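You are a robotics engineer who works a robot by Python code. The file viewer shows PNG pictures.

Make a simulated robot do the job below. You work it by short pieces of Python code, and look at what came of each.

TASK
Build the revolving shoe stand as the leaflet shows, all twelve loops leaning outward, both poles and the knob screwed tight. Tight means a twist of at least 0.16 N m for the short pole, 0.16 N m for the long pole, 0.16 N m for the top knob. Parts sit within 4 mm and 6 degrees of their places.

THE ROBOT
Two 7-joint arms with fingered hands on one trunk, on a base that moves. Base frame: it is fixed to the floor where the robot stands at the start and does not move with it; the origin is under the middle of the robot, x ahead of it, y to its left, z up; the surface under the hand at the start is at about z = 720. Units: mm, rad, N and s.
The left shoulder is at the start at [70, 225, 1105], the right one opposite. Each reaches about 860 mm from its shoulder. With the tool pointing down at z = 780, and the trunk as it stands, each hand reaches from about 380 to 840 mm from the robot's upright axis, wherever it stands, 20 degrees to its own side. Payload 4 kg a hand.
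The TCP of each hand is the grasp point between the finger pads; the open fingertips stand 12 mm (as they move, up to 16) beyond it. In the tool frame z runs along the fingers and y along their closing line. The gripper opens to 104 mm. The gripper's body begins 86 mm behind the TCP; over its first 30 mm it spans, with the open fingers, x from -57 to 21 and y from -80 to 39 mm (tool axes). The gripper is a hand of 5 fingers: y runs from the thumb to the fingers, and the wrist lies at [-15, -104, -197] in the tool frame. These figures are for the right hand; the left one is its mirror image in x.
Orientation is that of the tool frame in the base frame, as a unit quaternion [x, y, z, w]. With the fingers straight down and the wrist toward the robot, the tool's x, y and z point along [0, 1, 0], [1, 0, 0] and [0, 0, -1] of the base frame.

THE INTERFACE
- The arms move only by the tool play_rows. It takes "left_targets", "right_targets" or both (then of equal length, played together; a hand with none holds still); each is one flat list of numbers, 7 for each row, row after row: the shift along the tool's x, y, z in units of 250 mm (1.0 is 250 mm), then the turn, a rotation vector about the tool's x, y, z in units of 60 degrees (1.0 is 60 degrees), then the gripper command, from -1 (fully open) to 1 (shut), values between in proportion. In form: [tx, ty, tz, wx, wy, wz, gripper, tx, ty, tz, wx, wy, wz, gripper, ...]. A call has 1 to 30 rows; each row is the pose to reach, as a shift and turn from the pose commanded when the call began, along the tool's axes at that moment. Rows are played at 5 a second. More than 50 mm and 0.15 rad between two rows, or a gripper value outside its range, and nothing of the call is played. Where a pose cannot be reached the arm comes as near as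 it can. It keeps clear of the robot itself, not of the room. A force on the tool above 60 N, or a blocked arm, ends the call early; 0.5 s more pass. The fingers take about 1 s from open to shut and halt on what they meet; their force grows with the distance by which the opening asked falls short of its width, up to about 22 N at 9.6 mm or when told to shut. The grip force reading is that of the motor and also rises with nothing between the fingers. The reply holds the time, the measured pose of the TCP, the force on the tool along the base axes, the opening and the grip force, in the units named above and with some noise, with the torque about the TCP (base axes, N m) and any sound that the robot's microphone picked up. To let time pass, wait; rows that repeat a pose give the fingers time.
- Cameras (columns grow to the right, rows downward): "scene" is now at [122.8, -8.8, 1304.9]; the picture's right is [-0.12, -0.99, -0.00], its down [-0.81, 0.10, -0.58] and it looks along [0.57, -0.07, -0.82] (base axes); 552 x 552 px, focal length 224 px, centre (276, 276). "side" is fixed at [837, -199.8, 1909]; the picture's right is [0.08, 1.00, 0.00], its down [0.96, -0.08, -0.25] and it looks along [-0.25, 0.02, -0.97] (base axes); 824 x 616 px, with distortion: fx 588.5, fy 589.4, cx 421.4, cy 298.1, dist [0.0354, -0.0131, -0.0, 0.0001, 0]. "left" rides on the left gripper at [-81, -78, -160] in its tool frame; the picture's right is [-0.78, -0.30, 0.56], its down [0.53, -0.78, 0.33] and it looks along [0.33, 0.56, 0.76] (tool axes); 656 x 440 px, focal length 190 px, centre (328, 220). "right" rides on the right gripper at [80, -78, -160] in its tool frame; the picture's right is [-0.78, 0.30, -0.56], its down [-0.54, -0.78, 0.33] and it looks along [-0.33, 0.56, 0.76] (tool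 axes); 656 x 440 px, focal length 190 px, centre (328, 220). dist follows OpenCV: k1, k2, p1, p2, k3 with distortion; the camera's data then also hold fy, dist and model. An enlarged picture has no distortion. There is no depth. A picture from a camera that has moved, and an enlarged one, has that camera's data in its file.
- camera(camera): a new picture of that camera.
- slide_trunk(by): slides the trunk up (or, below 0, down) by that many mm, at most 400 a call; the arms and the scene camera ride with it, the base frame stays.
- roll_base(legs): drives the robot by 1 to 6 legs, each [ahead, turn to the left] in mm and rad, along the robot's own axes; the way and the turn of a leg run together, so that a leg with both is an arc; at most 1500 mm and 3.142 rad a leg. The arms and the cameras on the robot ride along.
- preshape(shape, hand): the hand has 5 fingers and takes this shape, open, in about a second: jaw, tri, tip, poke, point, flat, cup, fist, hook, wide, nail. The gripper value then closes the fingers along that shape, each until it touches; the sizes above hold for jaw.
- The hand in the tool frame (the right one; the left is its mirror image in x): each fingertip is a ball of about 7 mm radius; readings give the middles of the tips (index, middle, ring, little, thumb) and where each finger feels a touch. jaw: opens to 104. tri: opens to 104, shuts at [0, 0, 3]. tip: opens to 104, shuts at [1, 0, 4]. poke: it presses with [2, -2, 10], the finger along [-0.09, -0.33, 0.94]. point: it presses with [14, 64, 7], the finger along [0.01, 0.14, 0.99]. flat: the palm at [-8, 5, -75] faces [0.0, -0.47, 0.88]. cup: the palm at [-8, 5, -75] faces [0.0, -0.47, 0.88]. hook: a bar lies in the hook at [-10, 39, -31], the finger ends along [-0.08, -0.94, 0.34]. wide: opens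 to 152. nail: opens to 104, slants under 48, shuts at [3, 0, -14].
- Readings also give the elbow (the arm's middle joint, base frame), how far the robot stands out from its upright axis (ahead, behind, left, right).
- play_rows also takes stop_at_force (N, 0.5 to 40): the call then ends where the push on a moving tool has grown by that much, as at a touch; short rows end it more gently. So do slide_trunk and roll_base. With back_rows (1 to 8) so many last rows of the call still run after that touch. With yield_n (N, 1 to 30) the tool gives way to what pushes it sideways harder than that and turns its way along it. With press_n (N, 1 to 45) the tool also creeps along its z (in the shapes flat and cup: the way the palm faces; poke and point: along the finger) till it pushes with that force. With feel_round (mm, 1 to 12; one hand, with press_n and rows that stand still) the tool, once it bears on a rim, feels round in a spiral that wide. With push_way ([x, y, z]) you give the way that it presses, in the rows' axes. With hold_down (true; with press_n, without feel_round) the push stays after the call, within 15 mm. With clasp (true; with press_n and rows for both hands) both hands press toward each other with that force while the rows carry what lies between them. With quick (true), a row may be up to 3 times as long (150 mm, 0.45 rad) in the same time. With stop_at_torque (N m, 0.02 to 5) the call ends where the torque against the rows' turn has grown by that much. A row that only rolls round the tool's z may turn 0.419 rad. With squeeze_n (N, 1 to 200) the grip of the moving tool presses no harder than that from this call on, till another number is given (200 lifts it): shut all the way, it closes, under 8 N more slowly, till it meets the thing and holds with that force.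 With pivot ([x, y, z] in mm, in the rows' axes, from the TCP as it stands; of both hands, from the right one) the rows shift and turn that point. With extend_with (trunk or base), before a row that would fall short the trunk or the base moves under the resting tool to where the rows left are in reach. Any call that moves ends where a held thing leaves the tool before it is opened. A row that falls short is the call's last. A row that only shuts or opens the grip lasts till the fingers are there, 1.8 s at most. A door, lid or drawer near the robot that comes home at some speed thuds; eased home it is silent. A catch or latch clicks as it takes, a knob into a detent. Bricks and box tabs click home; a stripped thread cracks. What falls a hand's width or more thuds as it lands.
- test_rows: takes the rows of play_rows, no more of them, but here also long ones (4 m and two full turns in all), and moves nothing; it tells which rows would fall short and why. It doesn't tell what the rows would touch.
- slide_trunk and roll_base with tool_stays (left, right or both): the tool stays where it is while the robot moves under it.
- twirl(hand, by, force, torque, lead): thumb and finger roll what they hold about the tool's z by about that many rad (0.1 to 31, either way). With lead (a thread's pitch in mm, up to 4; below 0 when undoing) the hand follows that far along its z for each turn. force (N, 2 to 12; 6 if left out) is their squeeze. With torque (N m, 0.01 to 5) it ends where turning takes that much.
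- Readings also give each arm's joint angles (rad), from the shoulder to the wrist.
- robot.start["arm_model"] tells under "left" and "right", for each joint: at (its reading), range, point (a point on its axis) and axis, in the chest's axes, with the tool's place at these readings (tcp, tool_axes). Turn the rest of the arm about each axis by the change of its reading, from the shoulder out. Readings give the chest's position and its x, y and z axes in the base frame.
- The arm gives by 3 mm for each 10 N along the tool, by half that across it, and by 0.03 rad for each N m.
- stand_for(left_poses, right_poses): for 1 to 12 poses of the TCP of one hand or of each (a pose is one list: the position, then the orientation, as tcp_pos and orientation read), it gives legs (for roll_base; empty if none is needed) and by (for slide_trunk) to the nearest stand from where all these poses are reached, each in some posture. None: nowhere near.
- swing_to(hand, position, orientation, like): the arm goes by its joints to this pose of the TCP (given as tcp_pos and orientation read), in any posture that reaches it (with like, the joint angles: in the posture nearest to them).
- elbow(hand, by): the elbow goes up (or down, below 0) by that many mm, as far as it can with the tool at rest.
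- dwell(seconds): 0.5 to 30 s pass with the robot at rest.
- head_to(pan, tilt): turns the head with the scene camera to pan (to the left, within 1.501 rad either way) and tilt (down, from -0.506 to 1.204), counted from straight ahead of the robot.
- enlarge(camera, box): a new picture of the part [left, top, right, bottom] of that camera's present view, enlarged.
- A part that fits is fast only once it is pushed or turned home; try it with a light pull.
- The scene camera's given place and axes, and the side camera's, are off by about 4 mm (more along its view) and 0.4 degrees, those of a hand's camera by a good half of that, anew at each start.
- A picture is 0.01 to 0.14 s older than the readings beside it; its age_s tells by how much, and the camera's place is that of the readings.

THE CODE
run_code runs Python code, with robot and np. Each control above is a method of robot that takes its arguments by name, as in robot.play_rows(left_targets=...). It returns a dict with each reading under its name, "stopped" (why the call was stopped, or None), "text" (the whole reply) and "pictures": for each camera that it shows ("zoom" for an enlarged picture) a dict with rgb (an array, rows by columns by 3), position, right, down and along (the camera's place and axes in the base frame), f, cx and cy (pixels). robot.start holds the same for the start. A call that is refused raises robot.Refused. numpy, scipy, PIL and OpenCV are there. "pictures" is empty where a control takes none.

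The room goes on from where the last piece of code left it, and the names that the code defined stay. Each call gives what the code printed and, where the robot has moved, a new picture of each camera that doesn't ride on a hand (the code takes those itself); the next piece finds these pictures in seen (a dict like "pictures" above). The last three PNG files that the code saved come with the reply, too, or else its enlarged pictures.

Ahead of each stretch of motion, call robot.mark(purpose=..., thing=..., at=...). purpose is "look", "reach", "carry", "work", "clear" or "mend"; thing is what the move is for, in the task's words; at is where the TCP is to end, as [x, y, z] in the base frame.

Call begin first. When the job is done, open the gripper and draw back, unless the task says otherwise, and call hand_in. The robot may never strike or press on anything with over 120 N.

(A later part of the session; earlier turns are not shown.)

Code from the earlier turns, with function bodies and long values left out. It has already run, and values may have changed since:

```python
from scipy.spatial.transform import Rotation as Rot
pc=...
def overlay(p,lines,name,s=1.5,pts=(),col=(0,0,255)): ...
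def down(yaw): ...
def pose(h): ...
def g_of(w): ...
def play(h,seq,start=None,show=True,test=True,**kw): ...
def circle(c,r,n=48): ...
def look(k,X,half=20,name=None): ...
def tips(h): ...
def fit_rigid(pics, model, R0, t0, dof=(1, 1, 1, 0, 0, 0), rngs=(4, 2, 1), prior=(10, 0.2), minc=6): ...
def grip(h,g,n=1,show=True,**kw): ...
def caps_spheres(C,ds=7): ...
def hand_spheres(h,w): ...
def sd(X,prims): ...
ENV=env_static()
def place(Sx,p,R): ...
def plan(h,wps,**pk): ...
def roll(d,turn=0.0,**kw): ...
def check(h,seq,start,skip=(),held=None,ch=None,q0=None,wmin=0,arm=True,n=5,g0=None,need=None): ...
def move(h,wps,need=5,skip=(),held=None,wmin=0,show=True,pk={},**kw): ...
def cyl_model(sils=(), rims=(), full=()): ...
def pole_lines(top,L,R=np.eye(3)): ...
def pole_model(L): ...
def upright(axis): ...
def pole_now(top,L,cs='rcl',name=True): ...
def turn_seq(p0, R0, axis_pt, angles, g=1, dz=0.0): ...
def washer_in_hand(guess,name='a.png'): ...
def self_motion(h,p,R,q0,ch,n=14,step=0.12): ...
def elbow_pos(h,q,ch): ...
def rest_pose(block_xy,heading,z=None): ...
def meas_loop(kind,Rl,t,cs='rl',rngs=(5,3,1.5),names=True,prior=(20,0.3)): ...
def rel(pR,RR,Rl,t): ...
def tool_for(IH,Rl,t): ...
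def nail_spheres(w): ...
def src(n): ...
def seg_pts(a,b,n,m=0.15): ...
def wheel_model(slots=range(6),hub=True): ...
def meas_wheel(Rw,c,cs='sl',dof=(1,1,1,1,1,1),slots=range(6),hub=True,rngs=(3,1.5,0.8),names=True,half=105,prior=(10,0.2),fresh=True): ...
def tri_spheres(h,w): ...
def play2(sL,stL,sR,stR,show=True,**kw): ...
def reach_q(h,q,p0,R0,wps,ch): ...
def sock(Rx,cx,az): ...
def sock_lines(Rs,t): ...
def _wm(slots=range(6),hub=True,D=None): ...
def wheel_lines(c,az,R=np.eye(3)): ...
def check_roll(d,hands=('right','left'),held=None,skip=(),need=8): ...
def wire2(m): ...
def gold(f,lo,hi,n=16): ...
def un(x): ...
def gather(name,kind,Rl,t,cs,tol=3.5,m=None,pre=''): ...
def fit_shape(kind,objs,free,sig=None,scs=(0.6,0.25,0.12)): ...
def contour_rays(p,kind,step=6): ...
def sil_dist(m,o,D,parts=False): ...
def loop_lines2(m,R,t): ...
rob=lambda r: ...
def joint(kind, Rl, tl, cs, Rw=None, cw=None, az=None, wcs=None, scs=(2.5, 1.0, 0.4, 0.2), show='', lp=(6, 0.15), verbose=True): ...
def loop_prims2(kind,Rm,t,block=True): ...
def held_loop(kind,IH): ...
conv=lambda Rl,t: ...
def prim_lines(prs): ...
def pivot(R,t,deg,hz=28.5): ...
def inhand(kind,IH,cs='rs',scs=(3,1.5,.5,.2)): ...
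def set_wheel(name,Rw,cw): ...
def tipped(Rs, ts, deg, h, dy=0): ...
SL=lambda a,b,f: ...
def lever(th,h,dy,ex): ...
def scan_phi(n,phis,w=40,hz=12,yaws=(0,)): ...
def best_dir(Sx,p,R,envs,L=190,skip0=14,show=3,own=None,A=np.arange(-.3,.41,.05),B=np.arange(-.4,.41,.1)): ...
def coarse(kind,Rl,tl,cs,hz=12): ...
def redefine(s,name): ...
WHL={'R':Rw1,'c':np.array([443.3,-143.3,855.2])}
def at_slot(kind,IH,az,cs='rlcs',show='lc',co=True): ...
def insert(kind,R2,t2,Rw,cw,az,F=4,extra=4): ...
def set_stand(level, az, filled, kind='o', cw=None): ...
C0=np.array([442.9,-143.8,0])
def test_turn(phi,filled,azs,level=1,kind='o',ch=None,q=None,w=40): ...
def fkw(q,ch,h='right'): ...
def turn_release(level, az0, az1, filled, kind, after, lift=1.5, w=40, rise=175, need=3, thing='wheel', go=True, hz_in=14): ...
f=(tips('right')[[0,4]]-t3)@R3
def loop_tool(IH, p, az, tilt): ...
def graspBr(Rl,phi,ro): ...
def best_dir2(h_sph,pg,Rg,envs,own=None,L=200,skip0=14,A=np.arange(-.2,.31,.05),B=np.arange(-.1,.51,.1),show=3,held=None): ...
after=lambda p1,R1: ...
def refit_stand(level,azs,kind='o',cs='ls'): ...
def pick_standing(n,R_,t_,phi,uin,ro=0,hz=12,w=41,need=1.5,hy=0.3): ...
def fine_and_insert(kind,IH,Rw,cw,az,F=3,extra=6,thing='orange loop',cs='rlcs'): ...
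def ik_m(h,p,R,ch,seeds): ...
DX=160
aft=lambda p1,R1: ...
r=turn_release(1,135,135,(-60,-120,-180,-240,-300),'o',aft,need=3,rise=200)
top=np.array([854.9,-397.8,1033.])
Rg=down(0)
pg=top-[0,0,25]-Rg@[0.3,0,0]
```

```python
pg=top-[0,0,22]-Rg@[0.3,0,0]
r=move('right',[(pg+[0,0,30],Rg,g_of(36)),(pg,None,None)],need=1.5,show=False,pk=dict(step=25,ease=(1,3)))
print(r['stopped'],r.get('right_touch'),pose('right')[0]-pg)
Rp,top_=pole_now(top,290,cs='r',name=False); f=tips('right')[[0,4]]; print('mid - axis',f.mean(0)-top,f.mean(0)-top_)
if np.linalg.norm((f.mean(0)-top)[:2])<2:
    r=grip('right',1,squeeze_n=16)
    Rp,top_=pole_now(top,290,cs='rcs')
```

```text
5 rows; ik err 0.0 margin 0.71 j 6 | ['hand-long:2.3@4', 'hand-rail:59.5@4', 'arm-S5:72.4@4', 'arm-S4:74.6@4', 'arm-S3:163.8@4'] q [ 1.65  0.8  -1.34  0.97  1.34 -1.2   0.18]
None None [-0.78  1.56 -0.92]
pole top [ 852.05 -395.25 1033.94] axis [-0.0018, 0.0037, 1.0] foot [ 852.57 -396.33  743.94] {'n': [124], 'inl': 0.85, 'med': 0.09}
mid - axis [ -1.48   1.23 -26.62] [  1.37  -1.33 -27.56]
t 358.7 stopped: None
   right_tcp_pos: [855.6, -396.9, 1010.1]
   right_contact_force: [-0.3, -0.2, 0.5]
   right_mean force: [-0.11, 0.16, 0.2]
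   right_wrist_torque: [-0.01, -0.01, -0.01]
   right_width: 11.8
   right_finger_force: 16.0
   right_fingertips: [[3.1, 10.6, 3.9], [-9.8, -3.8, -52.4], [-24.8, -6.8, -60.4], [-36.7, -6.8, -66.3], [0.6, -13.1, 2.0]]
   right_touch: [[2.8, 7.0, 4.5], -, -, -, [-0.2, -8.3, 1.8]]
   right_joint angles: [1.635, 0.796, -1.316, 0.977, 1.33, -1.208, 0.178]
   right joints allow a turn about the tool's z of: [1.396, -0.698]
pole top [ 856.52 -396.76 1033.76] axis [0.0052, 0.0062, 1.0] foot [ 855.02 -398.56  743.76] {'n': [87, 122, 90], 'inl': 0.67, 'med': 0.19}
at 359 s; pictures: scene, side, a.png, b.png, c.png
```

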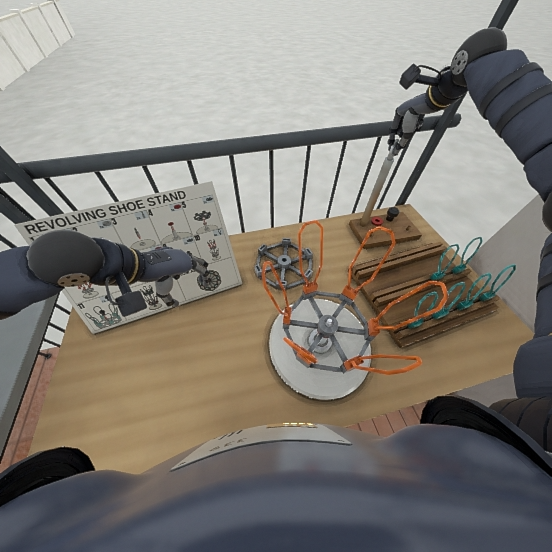

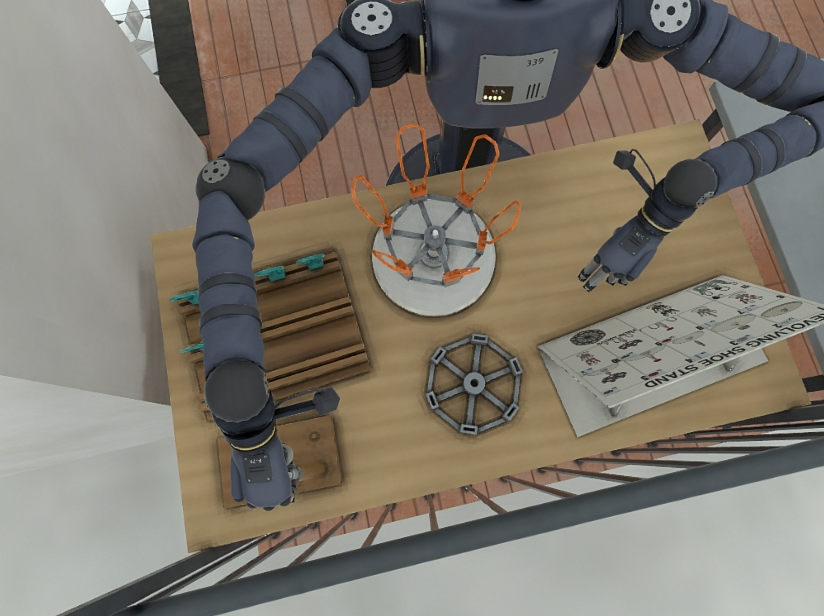

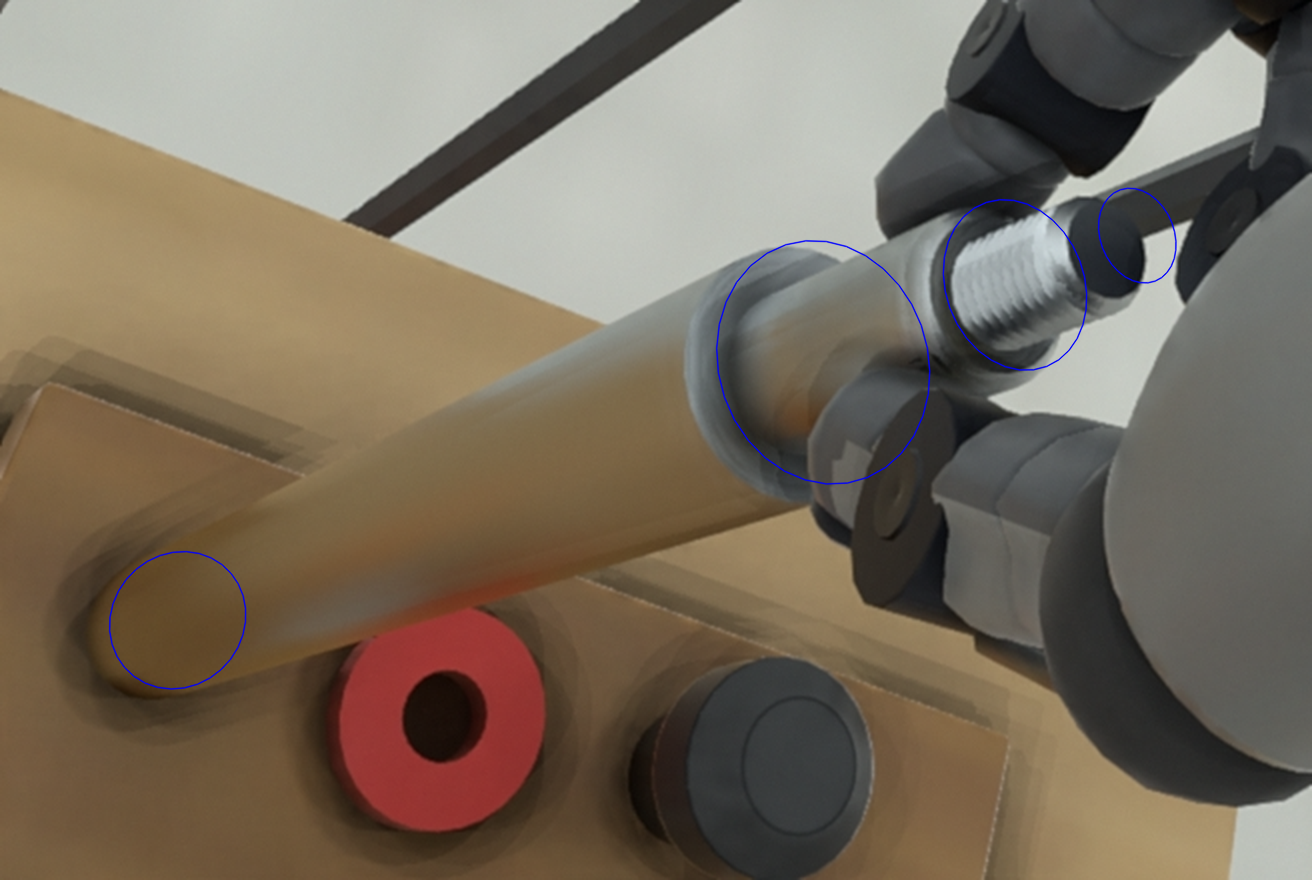

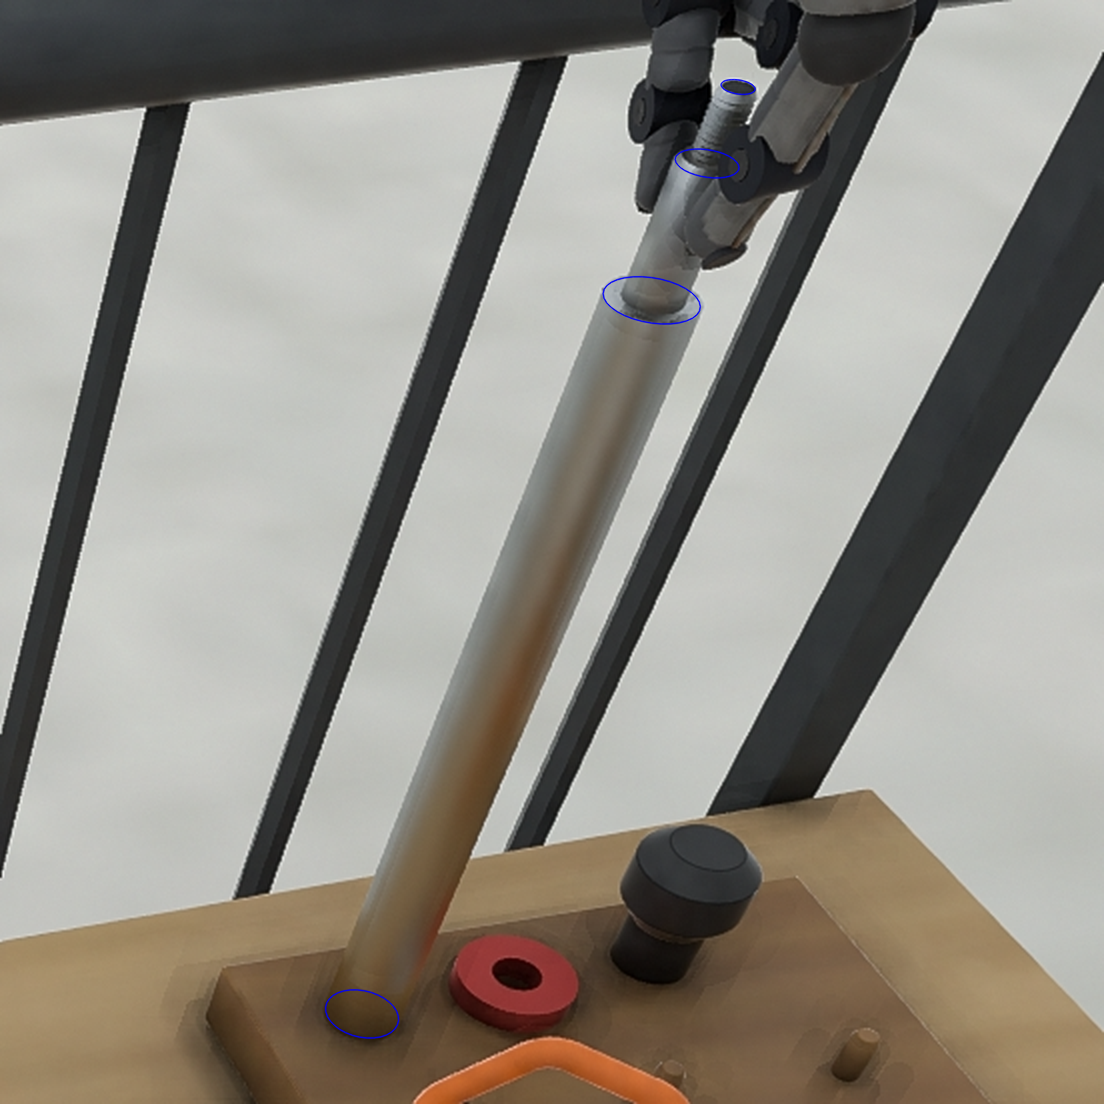

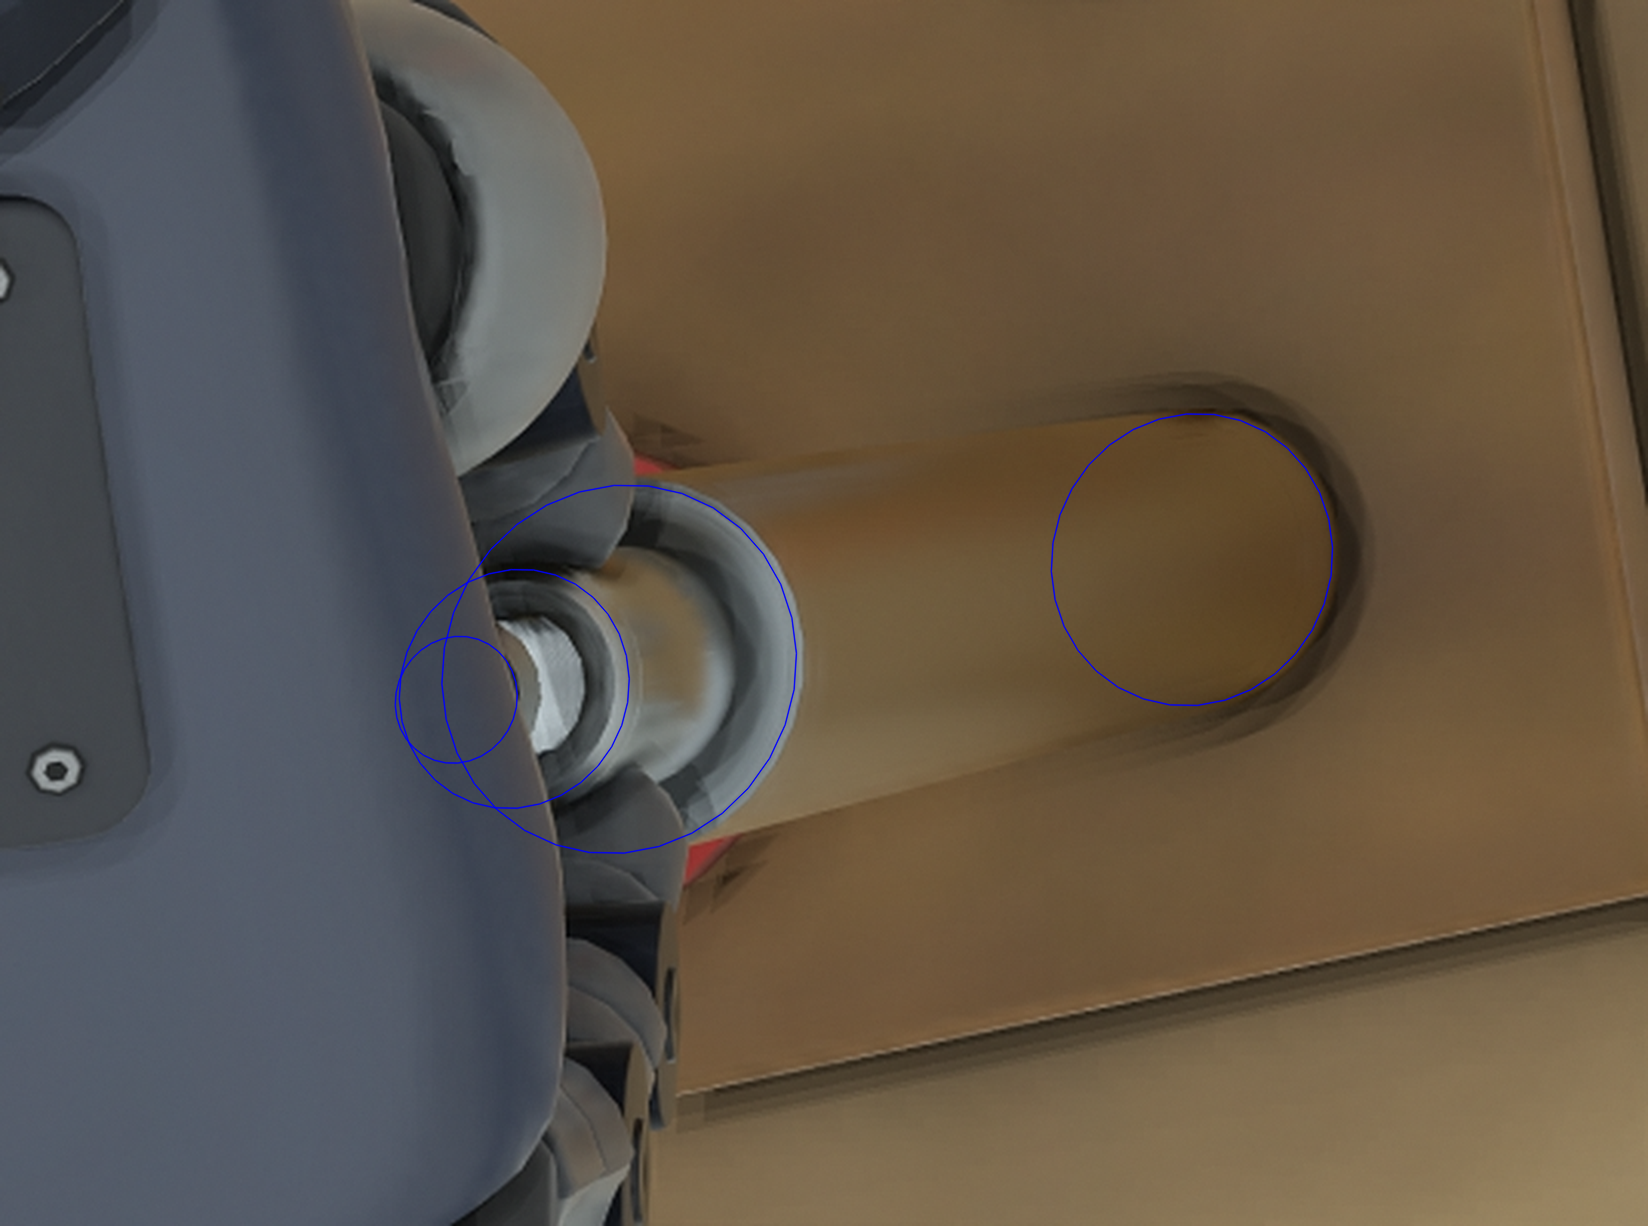

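```python
p0,R0=pose('right'); robot.mark(purpose='carry',thing='long pole',at=(C0+[0,0,1140]).tolist())
seq=[(p0+[0,0,h],R0,1) for h in (3,9,17,26,34,40)]
r=play('right',seq,(p0,R0)); ENV.pop('long',None)
Rp,top_=pole_now(top+[0,0,40],290,cs='cs',name=False); pR,RR=pose('right'); print('in hand',RR.T@(top_-pR))
```

```text
t 360.3 stopped: None
   right_tcp_pos: [856.0, -397.7, 1050.9]
   right_contact_force: [-0.3, 0.3, -1.8]
   right_wrist_torque: [-0.02, 0.02, -0.04]
   right_width: 11.2
   right_finger_force: 15.9
   right_fingertips: [[3.1, 10.6, 3.9], [-9.0, -1.6, -59.2], [-25.7, -4.0, -66.0], [-37.3, -4.7, -70.8], [1.0, -13.1, 2.8]]
   right_touch: [[2.4, 7.3, 3.8], -, -, -, [0.9, -7.7, 2.2]]
   right_joint angles: [1.703, 0.759, -1.293, 0.913, 1.332, -1.279, 0.141]
   right joints allow a turn about the tool's z of: [1.396, -0.524]
pole top [ 857.25 -397.08 1072.51] axis [0.0165, 0.0017, 0.9999] foot [ 852.46 -397.58  782.55] {'n': [122, 100], 'inl': 0.82, 'med': 0.14}
in hand [  0.49   2.77 -22.99]
at 360 s; pictures: scene, side, 2101_zoom.png, 2103_zoom.png
```

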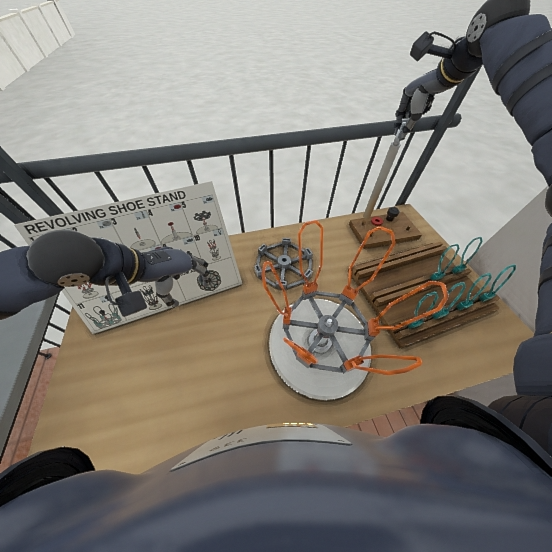

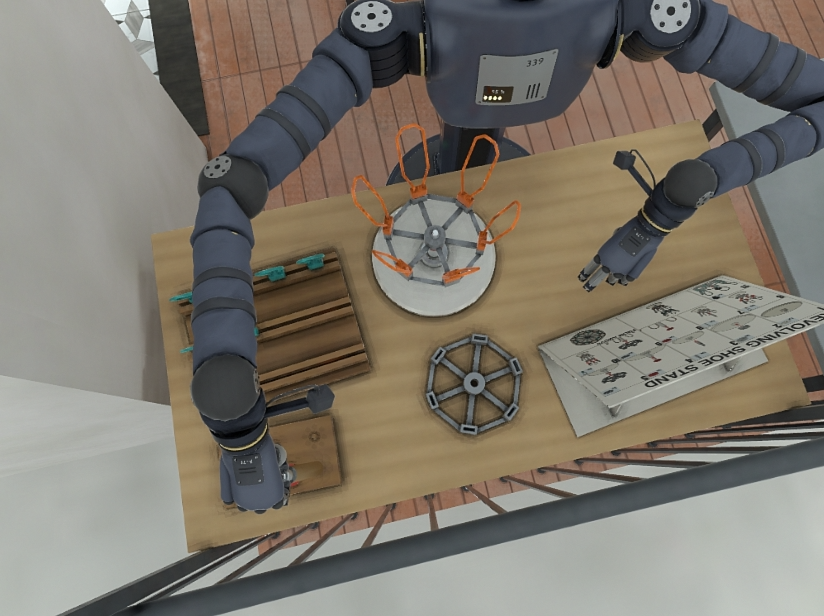

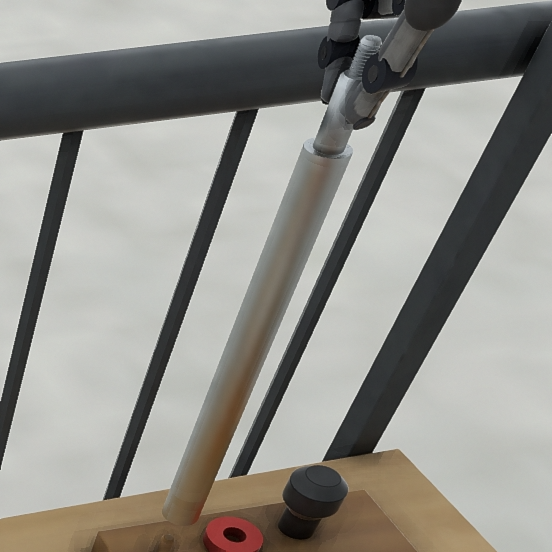

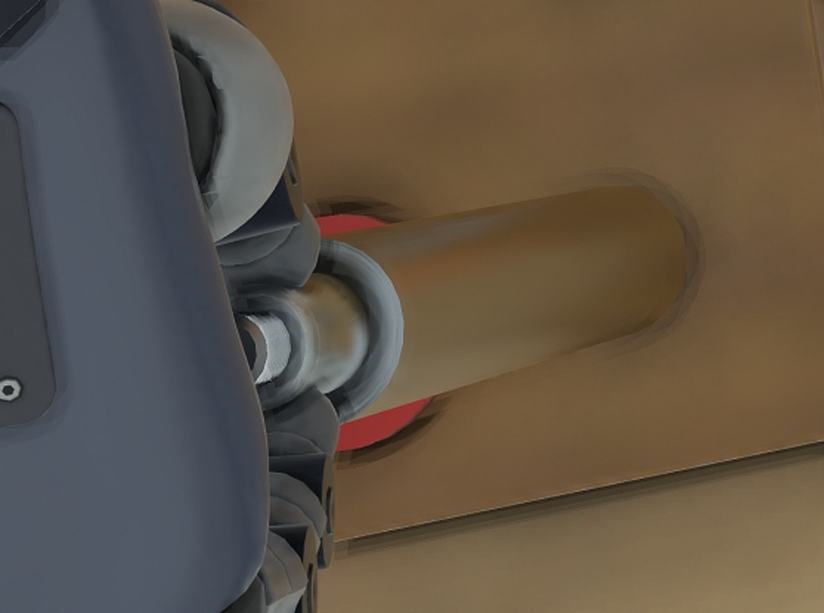

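```python
def held_pole(RR,pR,Rp,top,L=290):
    a=Rp[:,2]; S=caps_spheres([(top-a*3,top-a*48,7.6),(top-a*62,top-a*(L-11),12.5)],ds=6); S[:,:3]=(S[:,:3]-pR)@RR; return S
HP=held_pole(RR,pR,Rp,top_); IP=(RR.T@Rp,RR.T@(top_-pR))
def pole_tool(yaw,foot,L=290):
    a=IP[0][:,2]; Rz=down(yaw); v=Rz@a; ax=np.cross(v,[0,0,1.]); R=Rot.from_rotvec(ax).as_matrix()@Rz
    return np.array(foot)+[0,0,L]-R@IP[1],R
ga=np.radians(-15); gd=np.array([np.cos(ga),np.sin(ga),0]); set_wheel('wheel1',WHL['R'],WHL['c'])
for zf in (900,930):
  for yw in (70,85):
    wps=[(pR+[-25,15,50],None,None),(*pole_tool(yw*0.45,C0+gd*230+[0,0,zf]),None),(*pole_tool(yw*0.6,C0+gd*170+[0,0,zf]),None),(*pole_tool(yw*0.9,C0+gd*30+[0,0,zf-5]),None),(*pole_tool(yw,C0+[0,0,885]),None)]
    seq,s0=plan('right',wps,step=28,rstep=0.11,ease=(4,5),blend=30); print(zf,yw,end=' '); check('right',seq,s0,held=HP,n=6)
```

```text
900 70 25 rows; ik err 0.0 margin 0.3 j 4 | ['held-pole1:15.2@24', 'held-S2:16.4@18', 'held-S3:16.6@18', 'held-wheel1:30.6@24', 'held-board:42.7@0', 'held-pegs:52.0@0'] q [ 1.84  1.05 -0.89  2.21  2.19 -1.5   0.2 ]
900 85 25 rows; ik err 0.0 margin 0.37 j 4 | ['held-pole1:15.2@24', 'held-S3:16.1@17', 'held-S2:16.1@17', 'held-wheel1:30.6@24', 'held-board:42.7@0', 'held-pegs:52.0@0'] q [ 1.77  1.01 -0.87  2.14  2.29 -1.53 -0.06]
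930 70 26 rows; ik err 0.0 margin 0.3 j 4 | ['held-pole1:15.2@25', 'held-S2:18.0@18', 'held-S3:18.2@18', 'held-wheel1:30.6@25', 'held-board:42.7@0', 'held-pegs:52.0@0'] q [ 1.83  1.04 -0.88  2.21  2.19 -1.51  0.21]
930 85 26 rows; ik err 0.0 margin 0.37 j 4 | ['held-pole1:15.2@25', 'held-S2:18.0@18', 'held-S3:18.2@18', 'held-wheel1:30.6@25', 'held-board:42.7@0', 'held-pegs:52.0@0'] q [ 1.76  1.   -0.85  2.14  2.28 -1.54 -0.06]
at 360 s; pictures: none, as the robot has not moved
```

```python
r=play('right',seq,s0)
pR,RR=pose('right'); Rp,top_=pole_now(pR+RR@IP[1],290,cs='cls',name=False); print('in hand',RR.T@(top_-pR))
for c,n in zip('cls','abc'):
    p=look(c+'_z',[C0+[0,0,870]],32); overlay(p,pole_lines(top_,290,Rp)+circle(C0+[0,0,869],3.9)+circle(C0+[0,0,853.5],21),n+'.png',1.3)
```

```text
t 366.0 stopped: None
   right_tcp_pos: [444.5, -144.9, 1152.9]
   right_contact_force: [-0.7, 0.3, -2.2]
   right_wrist_torque: [0.02, 0.0, -0.02]
   right_width: 11.2
   right_finger_force: 15.6
   right_fingertips: [[3.1, 10.6, 3.9], [-9.0, -1.6, -59.2], [-25.3, -4.1, -65.8], [-37.3, -4.7, -70.8], [2.8, -12.4, 3.2]]
   right_touch: [[2.8, 8.0, 3.9], -, -, -, [3.3, -8.1, 3.7]]
   right_joint angles: [1.785, 0.997, -0.88, 2.135, 2.285, -1.532, -0.054]
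   right joints allow a turn about the tool's z of: [3.665, -2.618]
pole top [ 440.28 -144.71 1175.28] axis [-0.0043, 0.0001, 1.0] foot [ 441.54 -144.73  885.29] {'n': [76, 71], 'inl': 0.69, 'med': 0.21}
in hand [  3.79   0.84 -24.08]
at 366 s; pictures: scene, side, a.png, b.png, c.png
```

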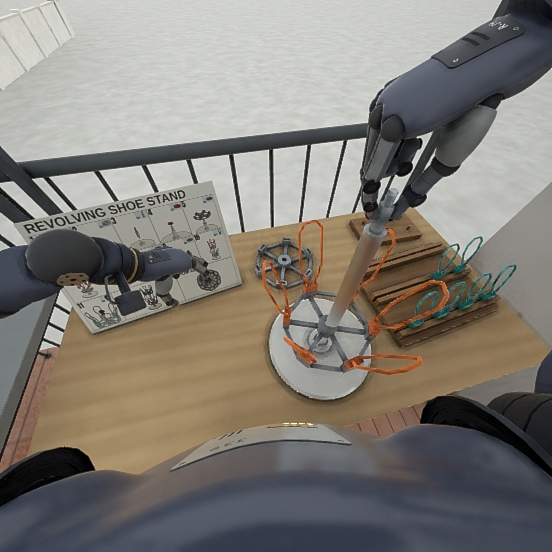

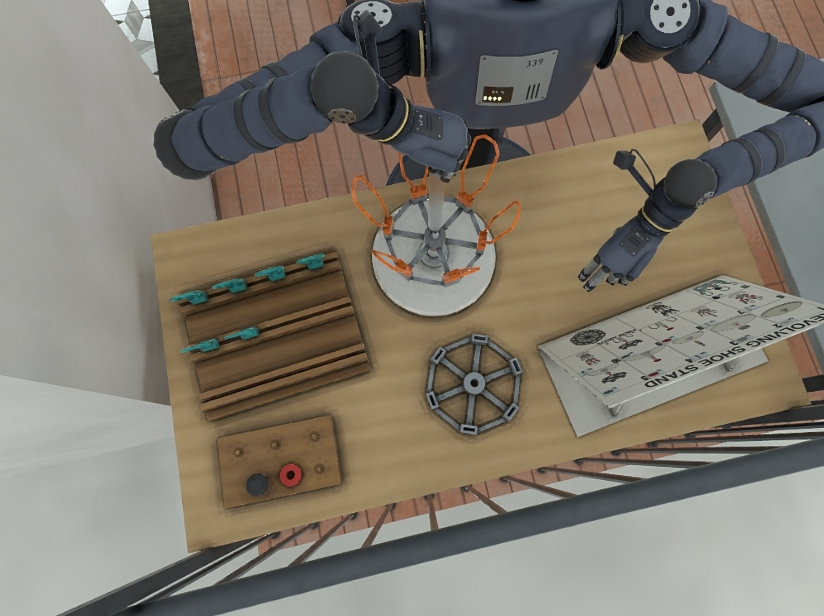

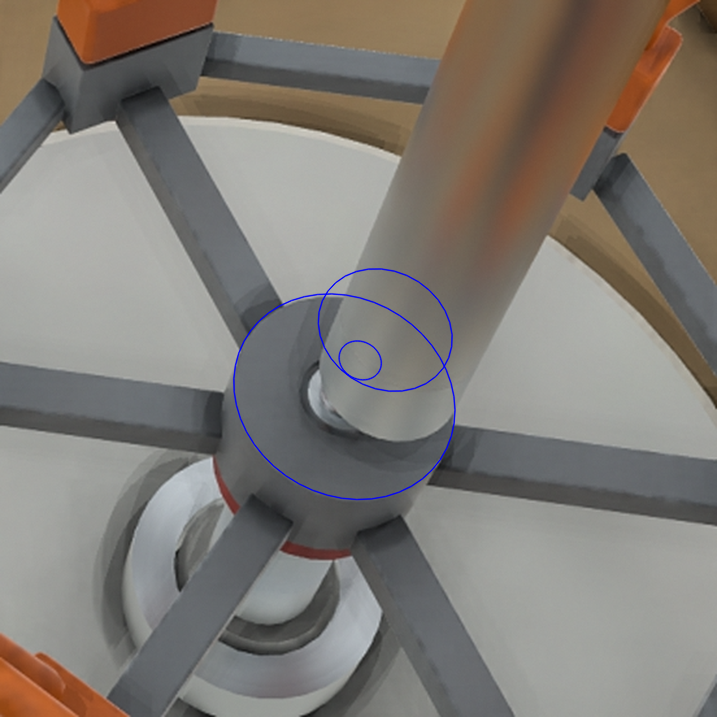

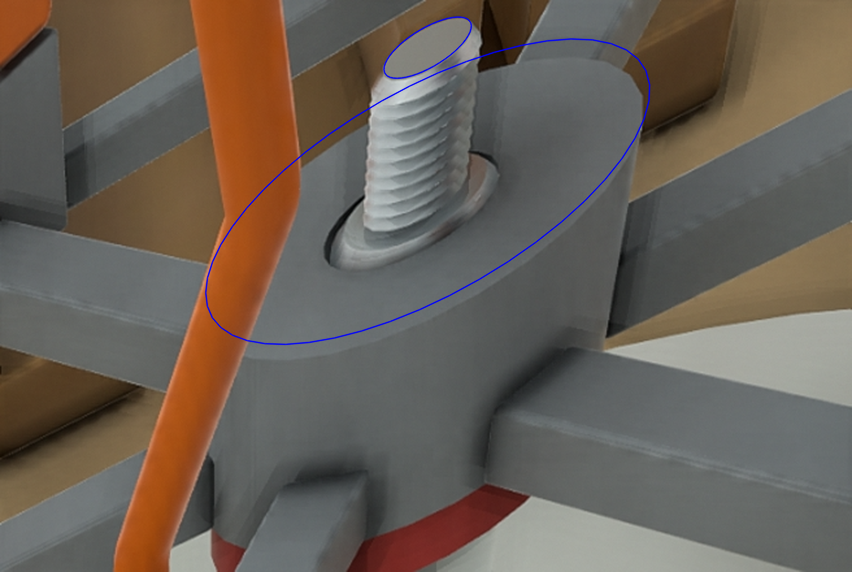

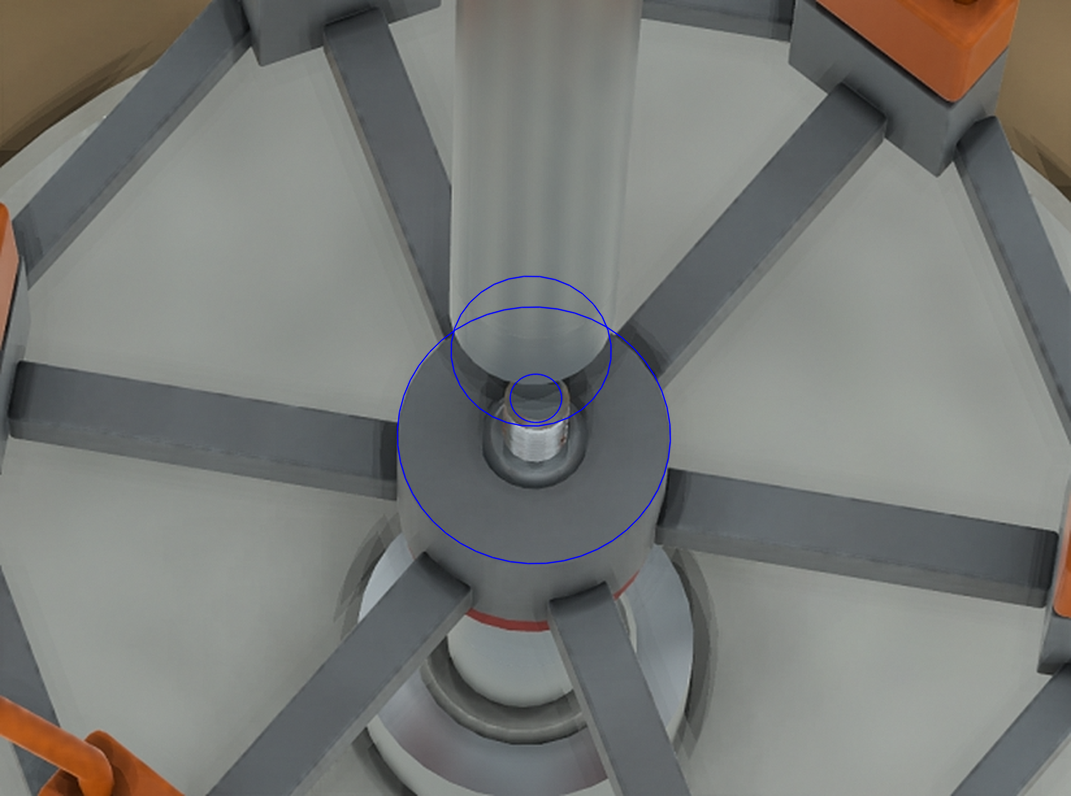

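```python
def pole_fit2(top,foot,cs='cs',L=290,show='cs',rngs=(3,1.5,.8),half=32):
    a=(top-foot)/np.linalg.norm(top-foot); R0=Rot.from_rotvec(np.cross([0,0,1.],a)).as_matrix()
    F=[look(c+'_p',[top,foot],{'r':15,'c':8,'l':12,'s':20}[c]) for c in cs]; G=[look(c+'_z',[foot-[0,0,10]],half) for c in cs]
    mdl=cyl_model(sils=[(12.4,-L+2,-L+40),(12.4,-L+40,-54),(7.6,-48,-36)],rims=[(12.4,-L),(12.4,-51)],full=[(3.9,0)])
    R_,t_,info=fit_rigid(F+G,mdl,R0,top,dof=(1,1,1,1,1,0),rngs=rngs,minc=3); ft=t_+R_@[0,0,-L]
    print(cs,'top',t_,'axis',R_[:,2].round(4).tolist(),'foot',ft,info)
    for c,n in zip(show,'abc'): overlay(pc[c+'_z'],pole_lines(t_,L,R_)+circle(C0+[0,0,869],3.9)+circle(C0+[0,0,852.5],21),n+'.png',1.3)
    return R_,t_,ft
for cs in ('cs','rcs'): Rp,top_,ft=pole_fit2(np.array([441,-144.7,1175.3]),np.array([434.5,-145,885.3]),cs,show=cs)
```

```text
cs top [ 442.74 -145.43 1174.01] axis [0.034, -0.0064, 0.9994] foot [ 432.88 -143.57  884.19] {'n': [144, 101, 67, 64], 'inl': 0.86, 'med': 0.13}
rcs top [ 442.07 -144.69 1173.05] axis [0.0307, -0.0029, 0.9995] foot [ 433.18 -143.84  883.19] {'n': [146, 109, 102, 88, 66, 72], 'inl': 0.87, 'med': 0.11}
at 366 s; pictures: a.png, b.png, c.png
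```

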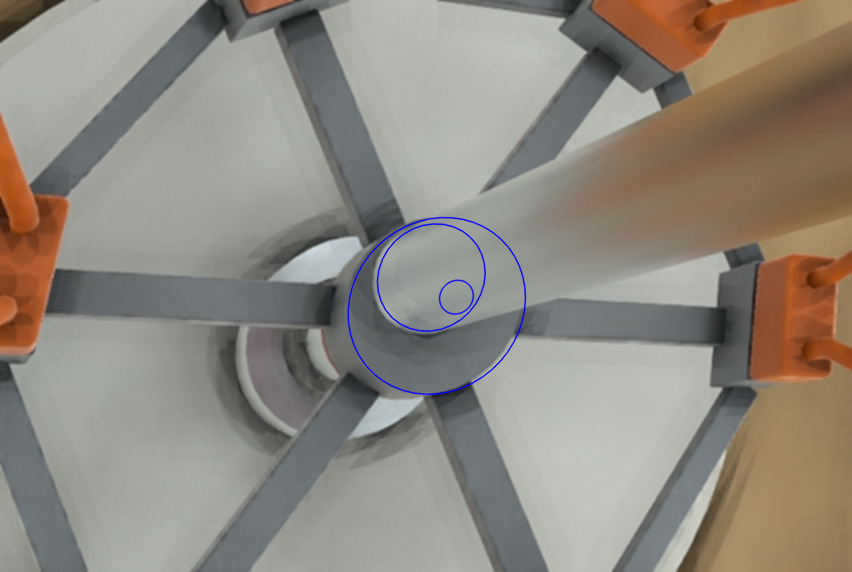

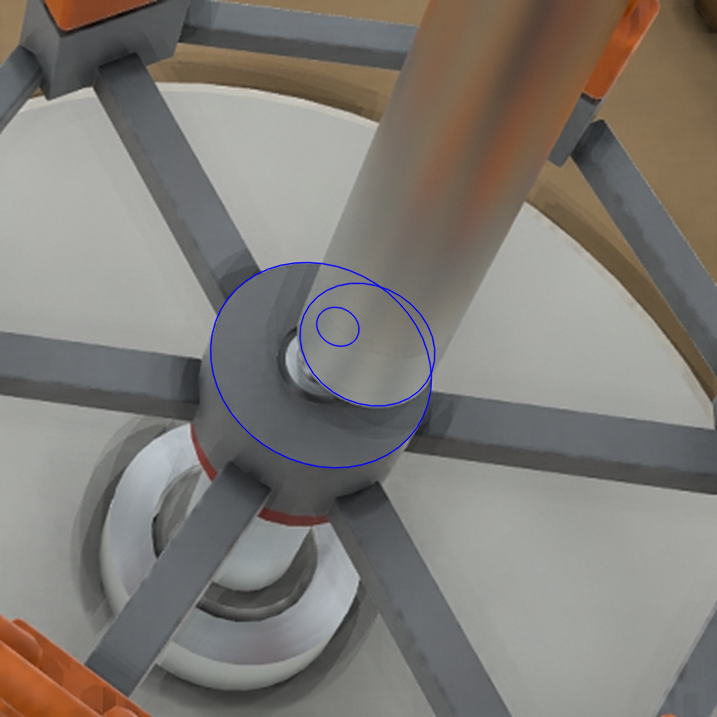

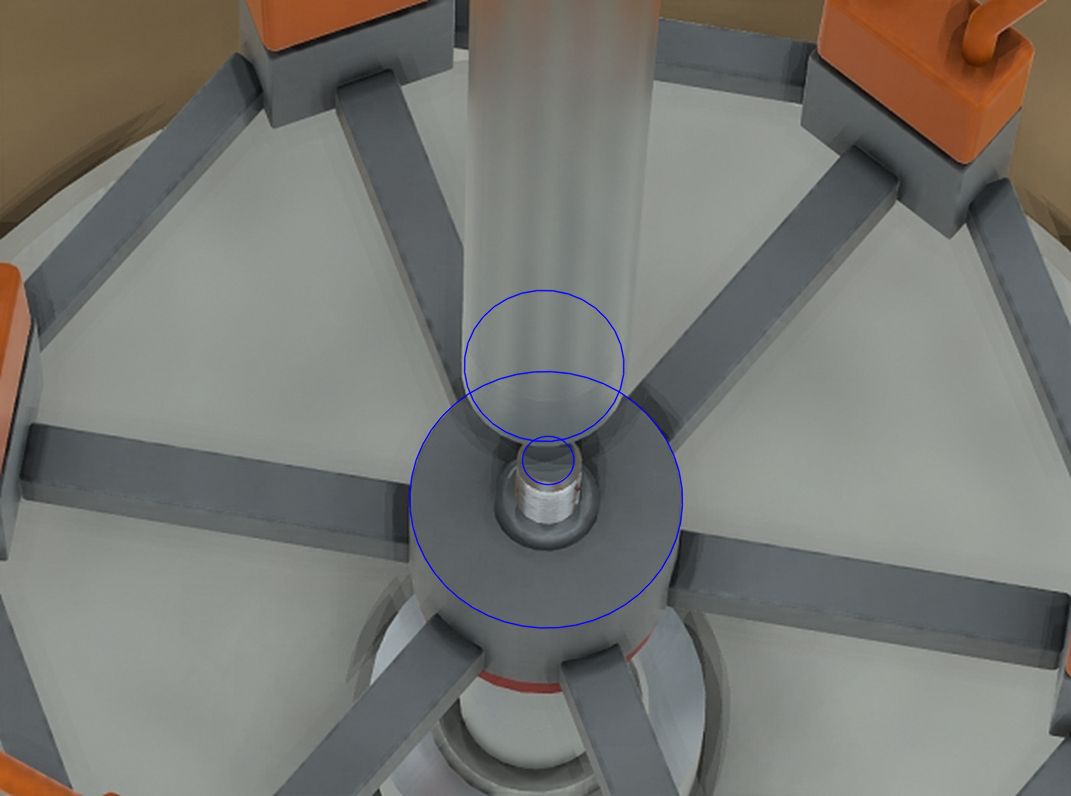

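```python
pR,RR=pose('right'); IP=(RR.T@Rp,RR.T@(top_-pR))
def pole_fix(foot):
    pR,RR=pose('right'); v=RR@IP[0][:,2]; R=Rot.from_rotvec(np.cross(v,[0,0,1.])).as_matrix()@RR
    return np.array(foot)+[0,0,290]-R@IP[1],R
p1,R1=pole_fix(C0+[0,0,873.5])
seq=[(pR+(p1-pR)*[a,a,b],SL(RR,R1,a),1) for a,b in ((.15,.05),(.45,.25),(.8,.55),(.97,.85),(1,1))]
r=play('right',seq,(pR,RR),show=False); print(r['stopped'],r['right_contact_force'],r['right_fingertips'])
pR,RR=pose('right'); t0=pR+RR@IP[1]; Rp,top_,ft=pole_fit2(t0,t0-RR@IP[0][:,2]*290,'rcs',show='cs',rngs=(4,2,1))
p=look('l_z',[C0+[0,0,870]],32); overlay(p,pole_lines(top_,290,Rp)+circle(C0+[0,0,869],3.9),'c.png',1.3)
```

```text
None [0.1, -0.3, -3.1] [[3.1, 10.6, 3.9], [-9.0, -1.6, -59.2], [-25.3, -4.1, -65.8], [-37.3, -4.7, -70.8], [2.8, -12.4, 3.2]]
rcs top [ 443.45 -144.2  1165.38] axis [0.0071, 0.0077, 0.9999] foot [ 441.41 -146.44  875.4 ] {'n': [148, 154, 116, 89, 69, 65], 'inl': 0.81, 'med': 0.14}
at 367 s; pictures: scene, side, a.png, b.png, c.png
```

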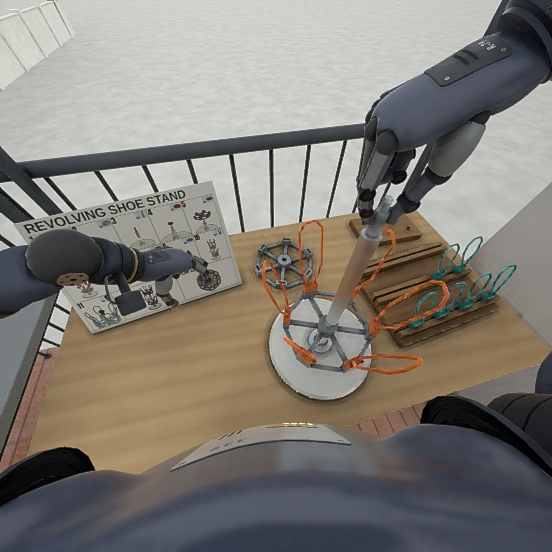

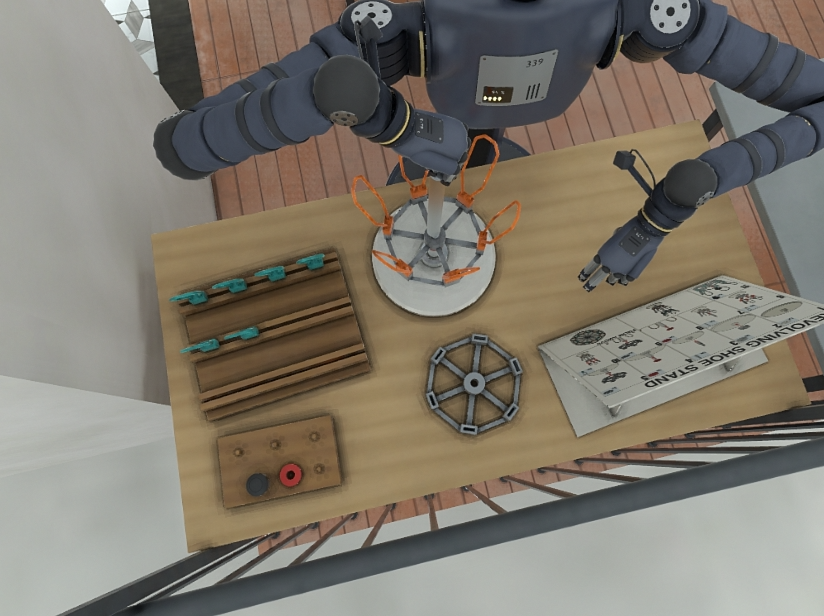

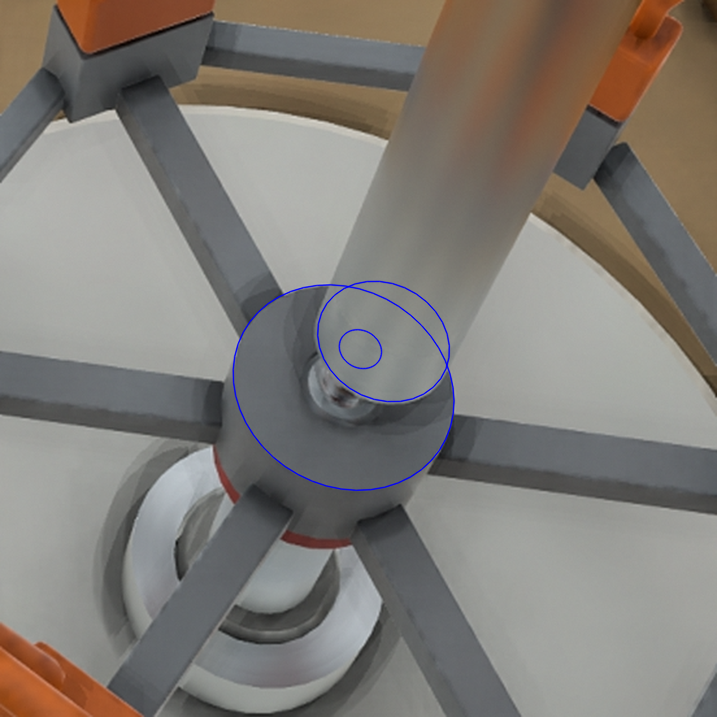

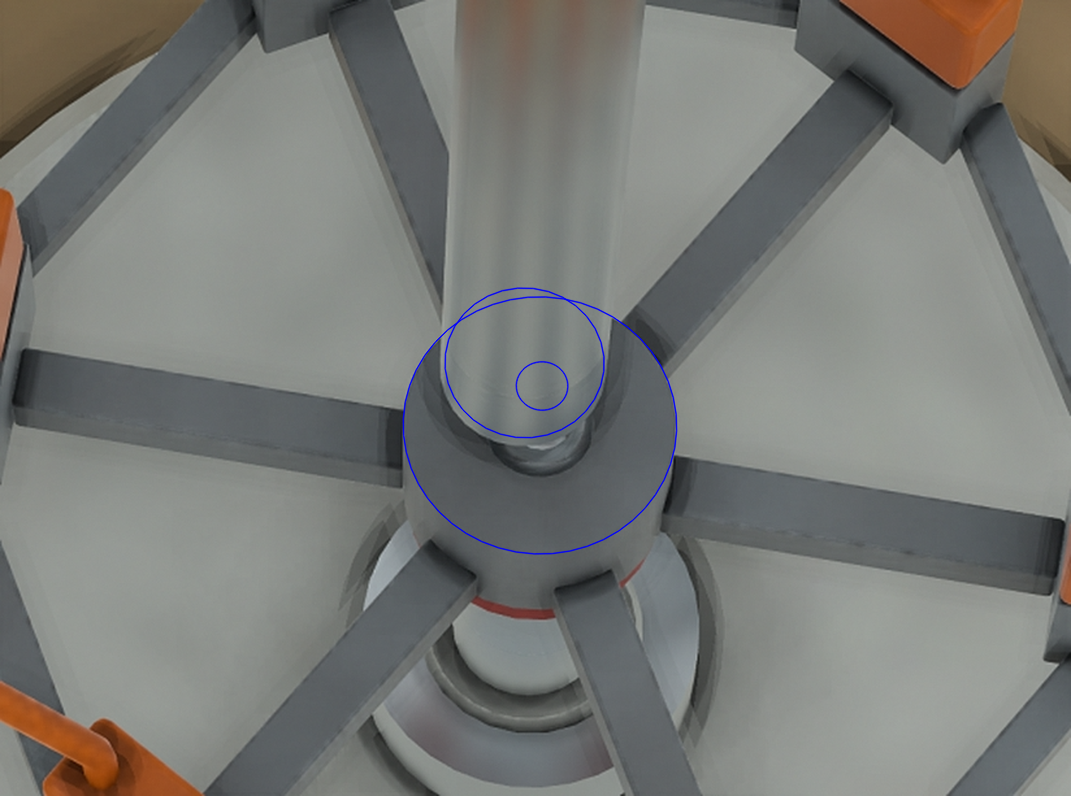

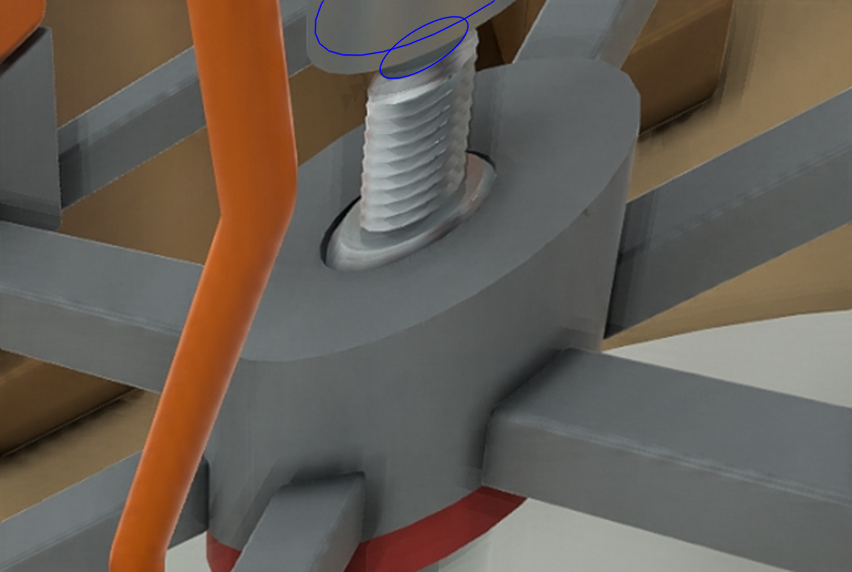

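```python
def foot_vs_hub(ft,cs='csr',zs=(-4,-2,0,2),r=12.9,fresh=True):
    out={}
    for c in cs:
        p=look(c+'_z',[C0+[0,0,864]],30)
        _,hb,ih=fit_rigid([p],cyl_model(full=[(21,0)]),np.eye(3),C0+[0,0,852.5],dof=(1,1,0,0,0,0),rngs=(2,1,.6),minc=3)
        row=[]
        for dz in zs:
            d=(ft-p['position']); f0=ft+d/d[2]*dz
            _,f,i2=fit_rigid([p],cyl_model(sils=[(r,2,22)],rims=[(r,0)]),np.eye(3),f0,dof=(1,1,0,0,0,0),rngs=(2,1,.6),minc=3); row.append((round(f[2],1),(f-hb)[:2].round(2).tolist(),i2['inl']))
        print(c,'hub',hb[:2],ih['inl'],row); out[c]=row
    return out
o=foot_vs_hub(ft)
F=[pc[c+'_z'] for c in 'csrl']
for r_ in (12.5,12.9,13.2):
    print(r_,fit_rigid(F,cyl_model(sils=[(r_,2,22)],rims=[(r_,0)]),np.eye(3),ft-[0,0,1.5],dof=(1,1,1,0,0,0),rngs=(2,1,.6),minc=3)[1:])
```

```text
c hub [ 442.67 -143.82] 1.0 [(np.float64(871.4), [0.63, -4.09], 0.76), (np.float64(873.4), [-0.19, -3.53], 0.76), (np.float64(875.4), [-1.02, -2.97], 0.79), (np.float64(877.4), [-1.84, -2.42], 0.82)]
s hub [ 442.99 -143.82] 1.0 [(np.float64(871.4), [-2.49, -2.31], 0.63), (np.float64(873.4), [-1.71, -2.38], 0.62), (np.float64(875.4), [-0.9, -2.41], 0.7), (np.float64(877.4), [-0.17, -2.49], 0.72)]
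r hub [ 442.22 -144.05] 0.94 [(np.float64(871.4), [-0.43, -2.05], 1.0), (np.float64(873.4), [-0.78, -2.33], 0.89), (np.float64(875.4), [-1.07, -2.72], 0.75), (np.float64(877.4), [-1.39, -3.05], 0.72)]
12.5 (array([ 441.7 , -146.47,  874.  ]), {'n': [36, 34, 28, 14], 'inl': 0.9, 'med': 0.11})
12.9 (array([ 441.33, -146.68,  874.13]), {'n': [16, 32, 36, 13], 'inl': 0.76, 'med': 0.15})
13.2 (array([ 442.1 , -145.79,  874.98]), {'n': [25, 29, 28, 11], 'inl': 0.61, 'med': 0.28})
at 367 s; pictures: 2167_zoom.png, 2169_zoom.png, 2171_zoom.png
```

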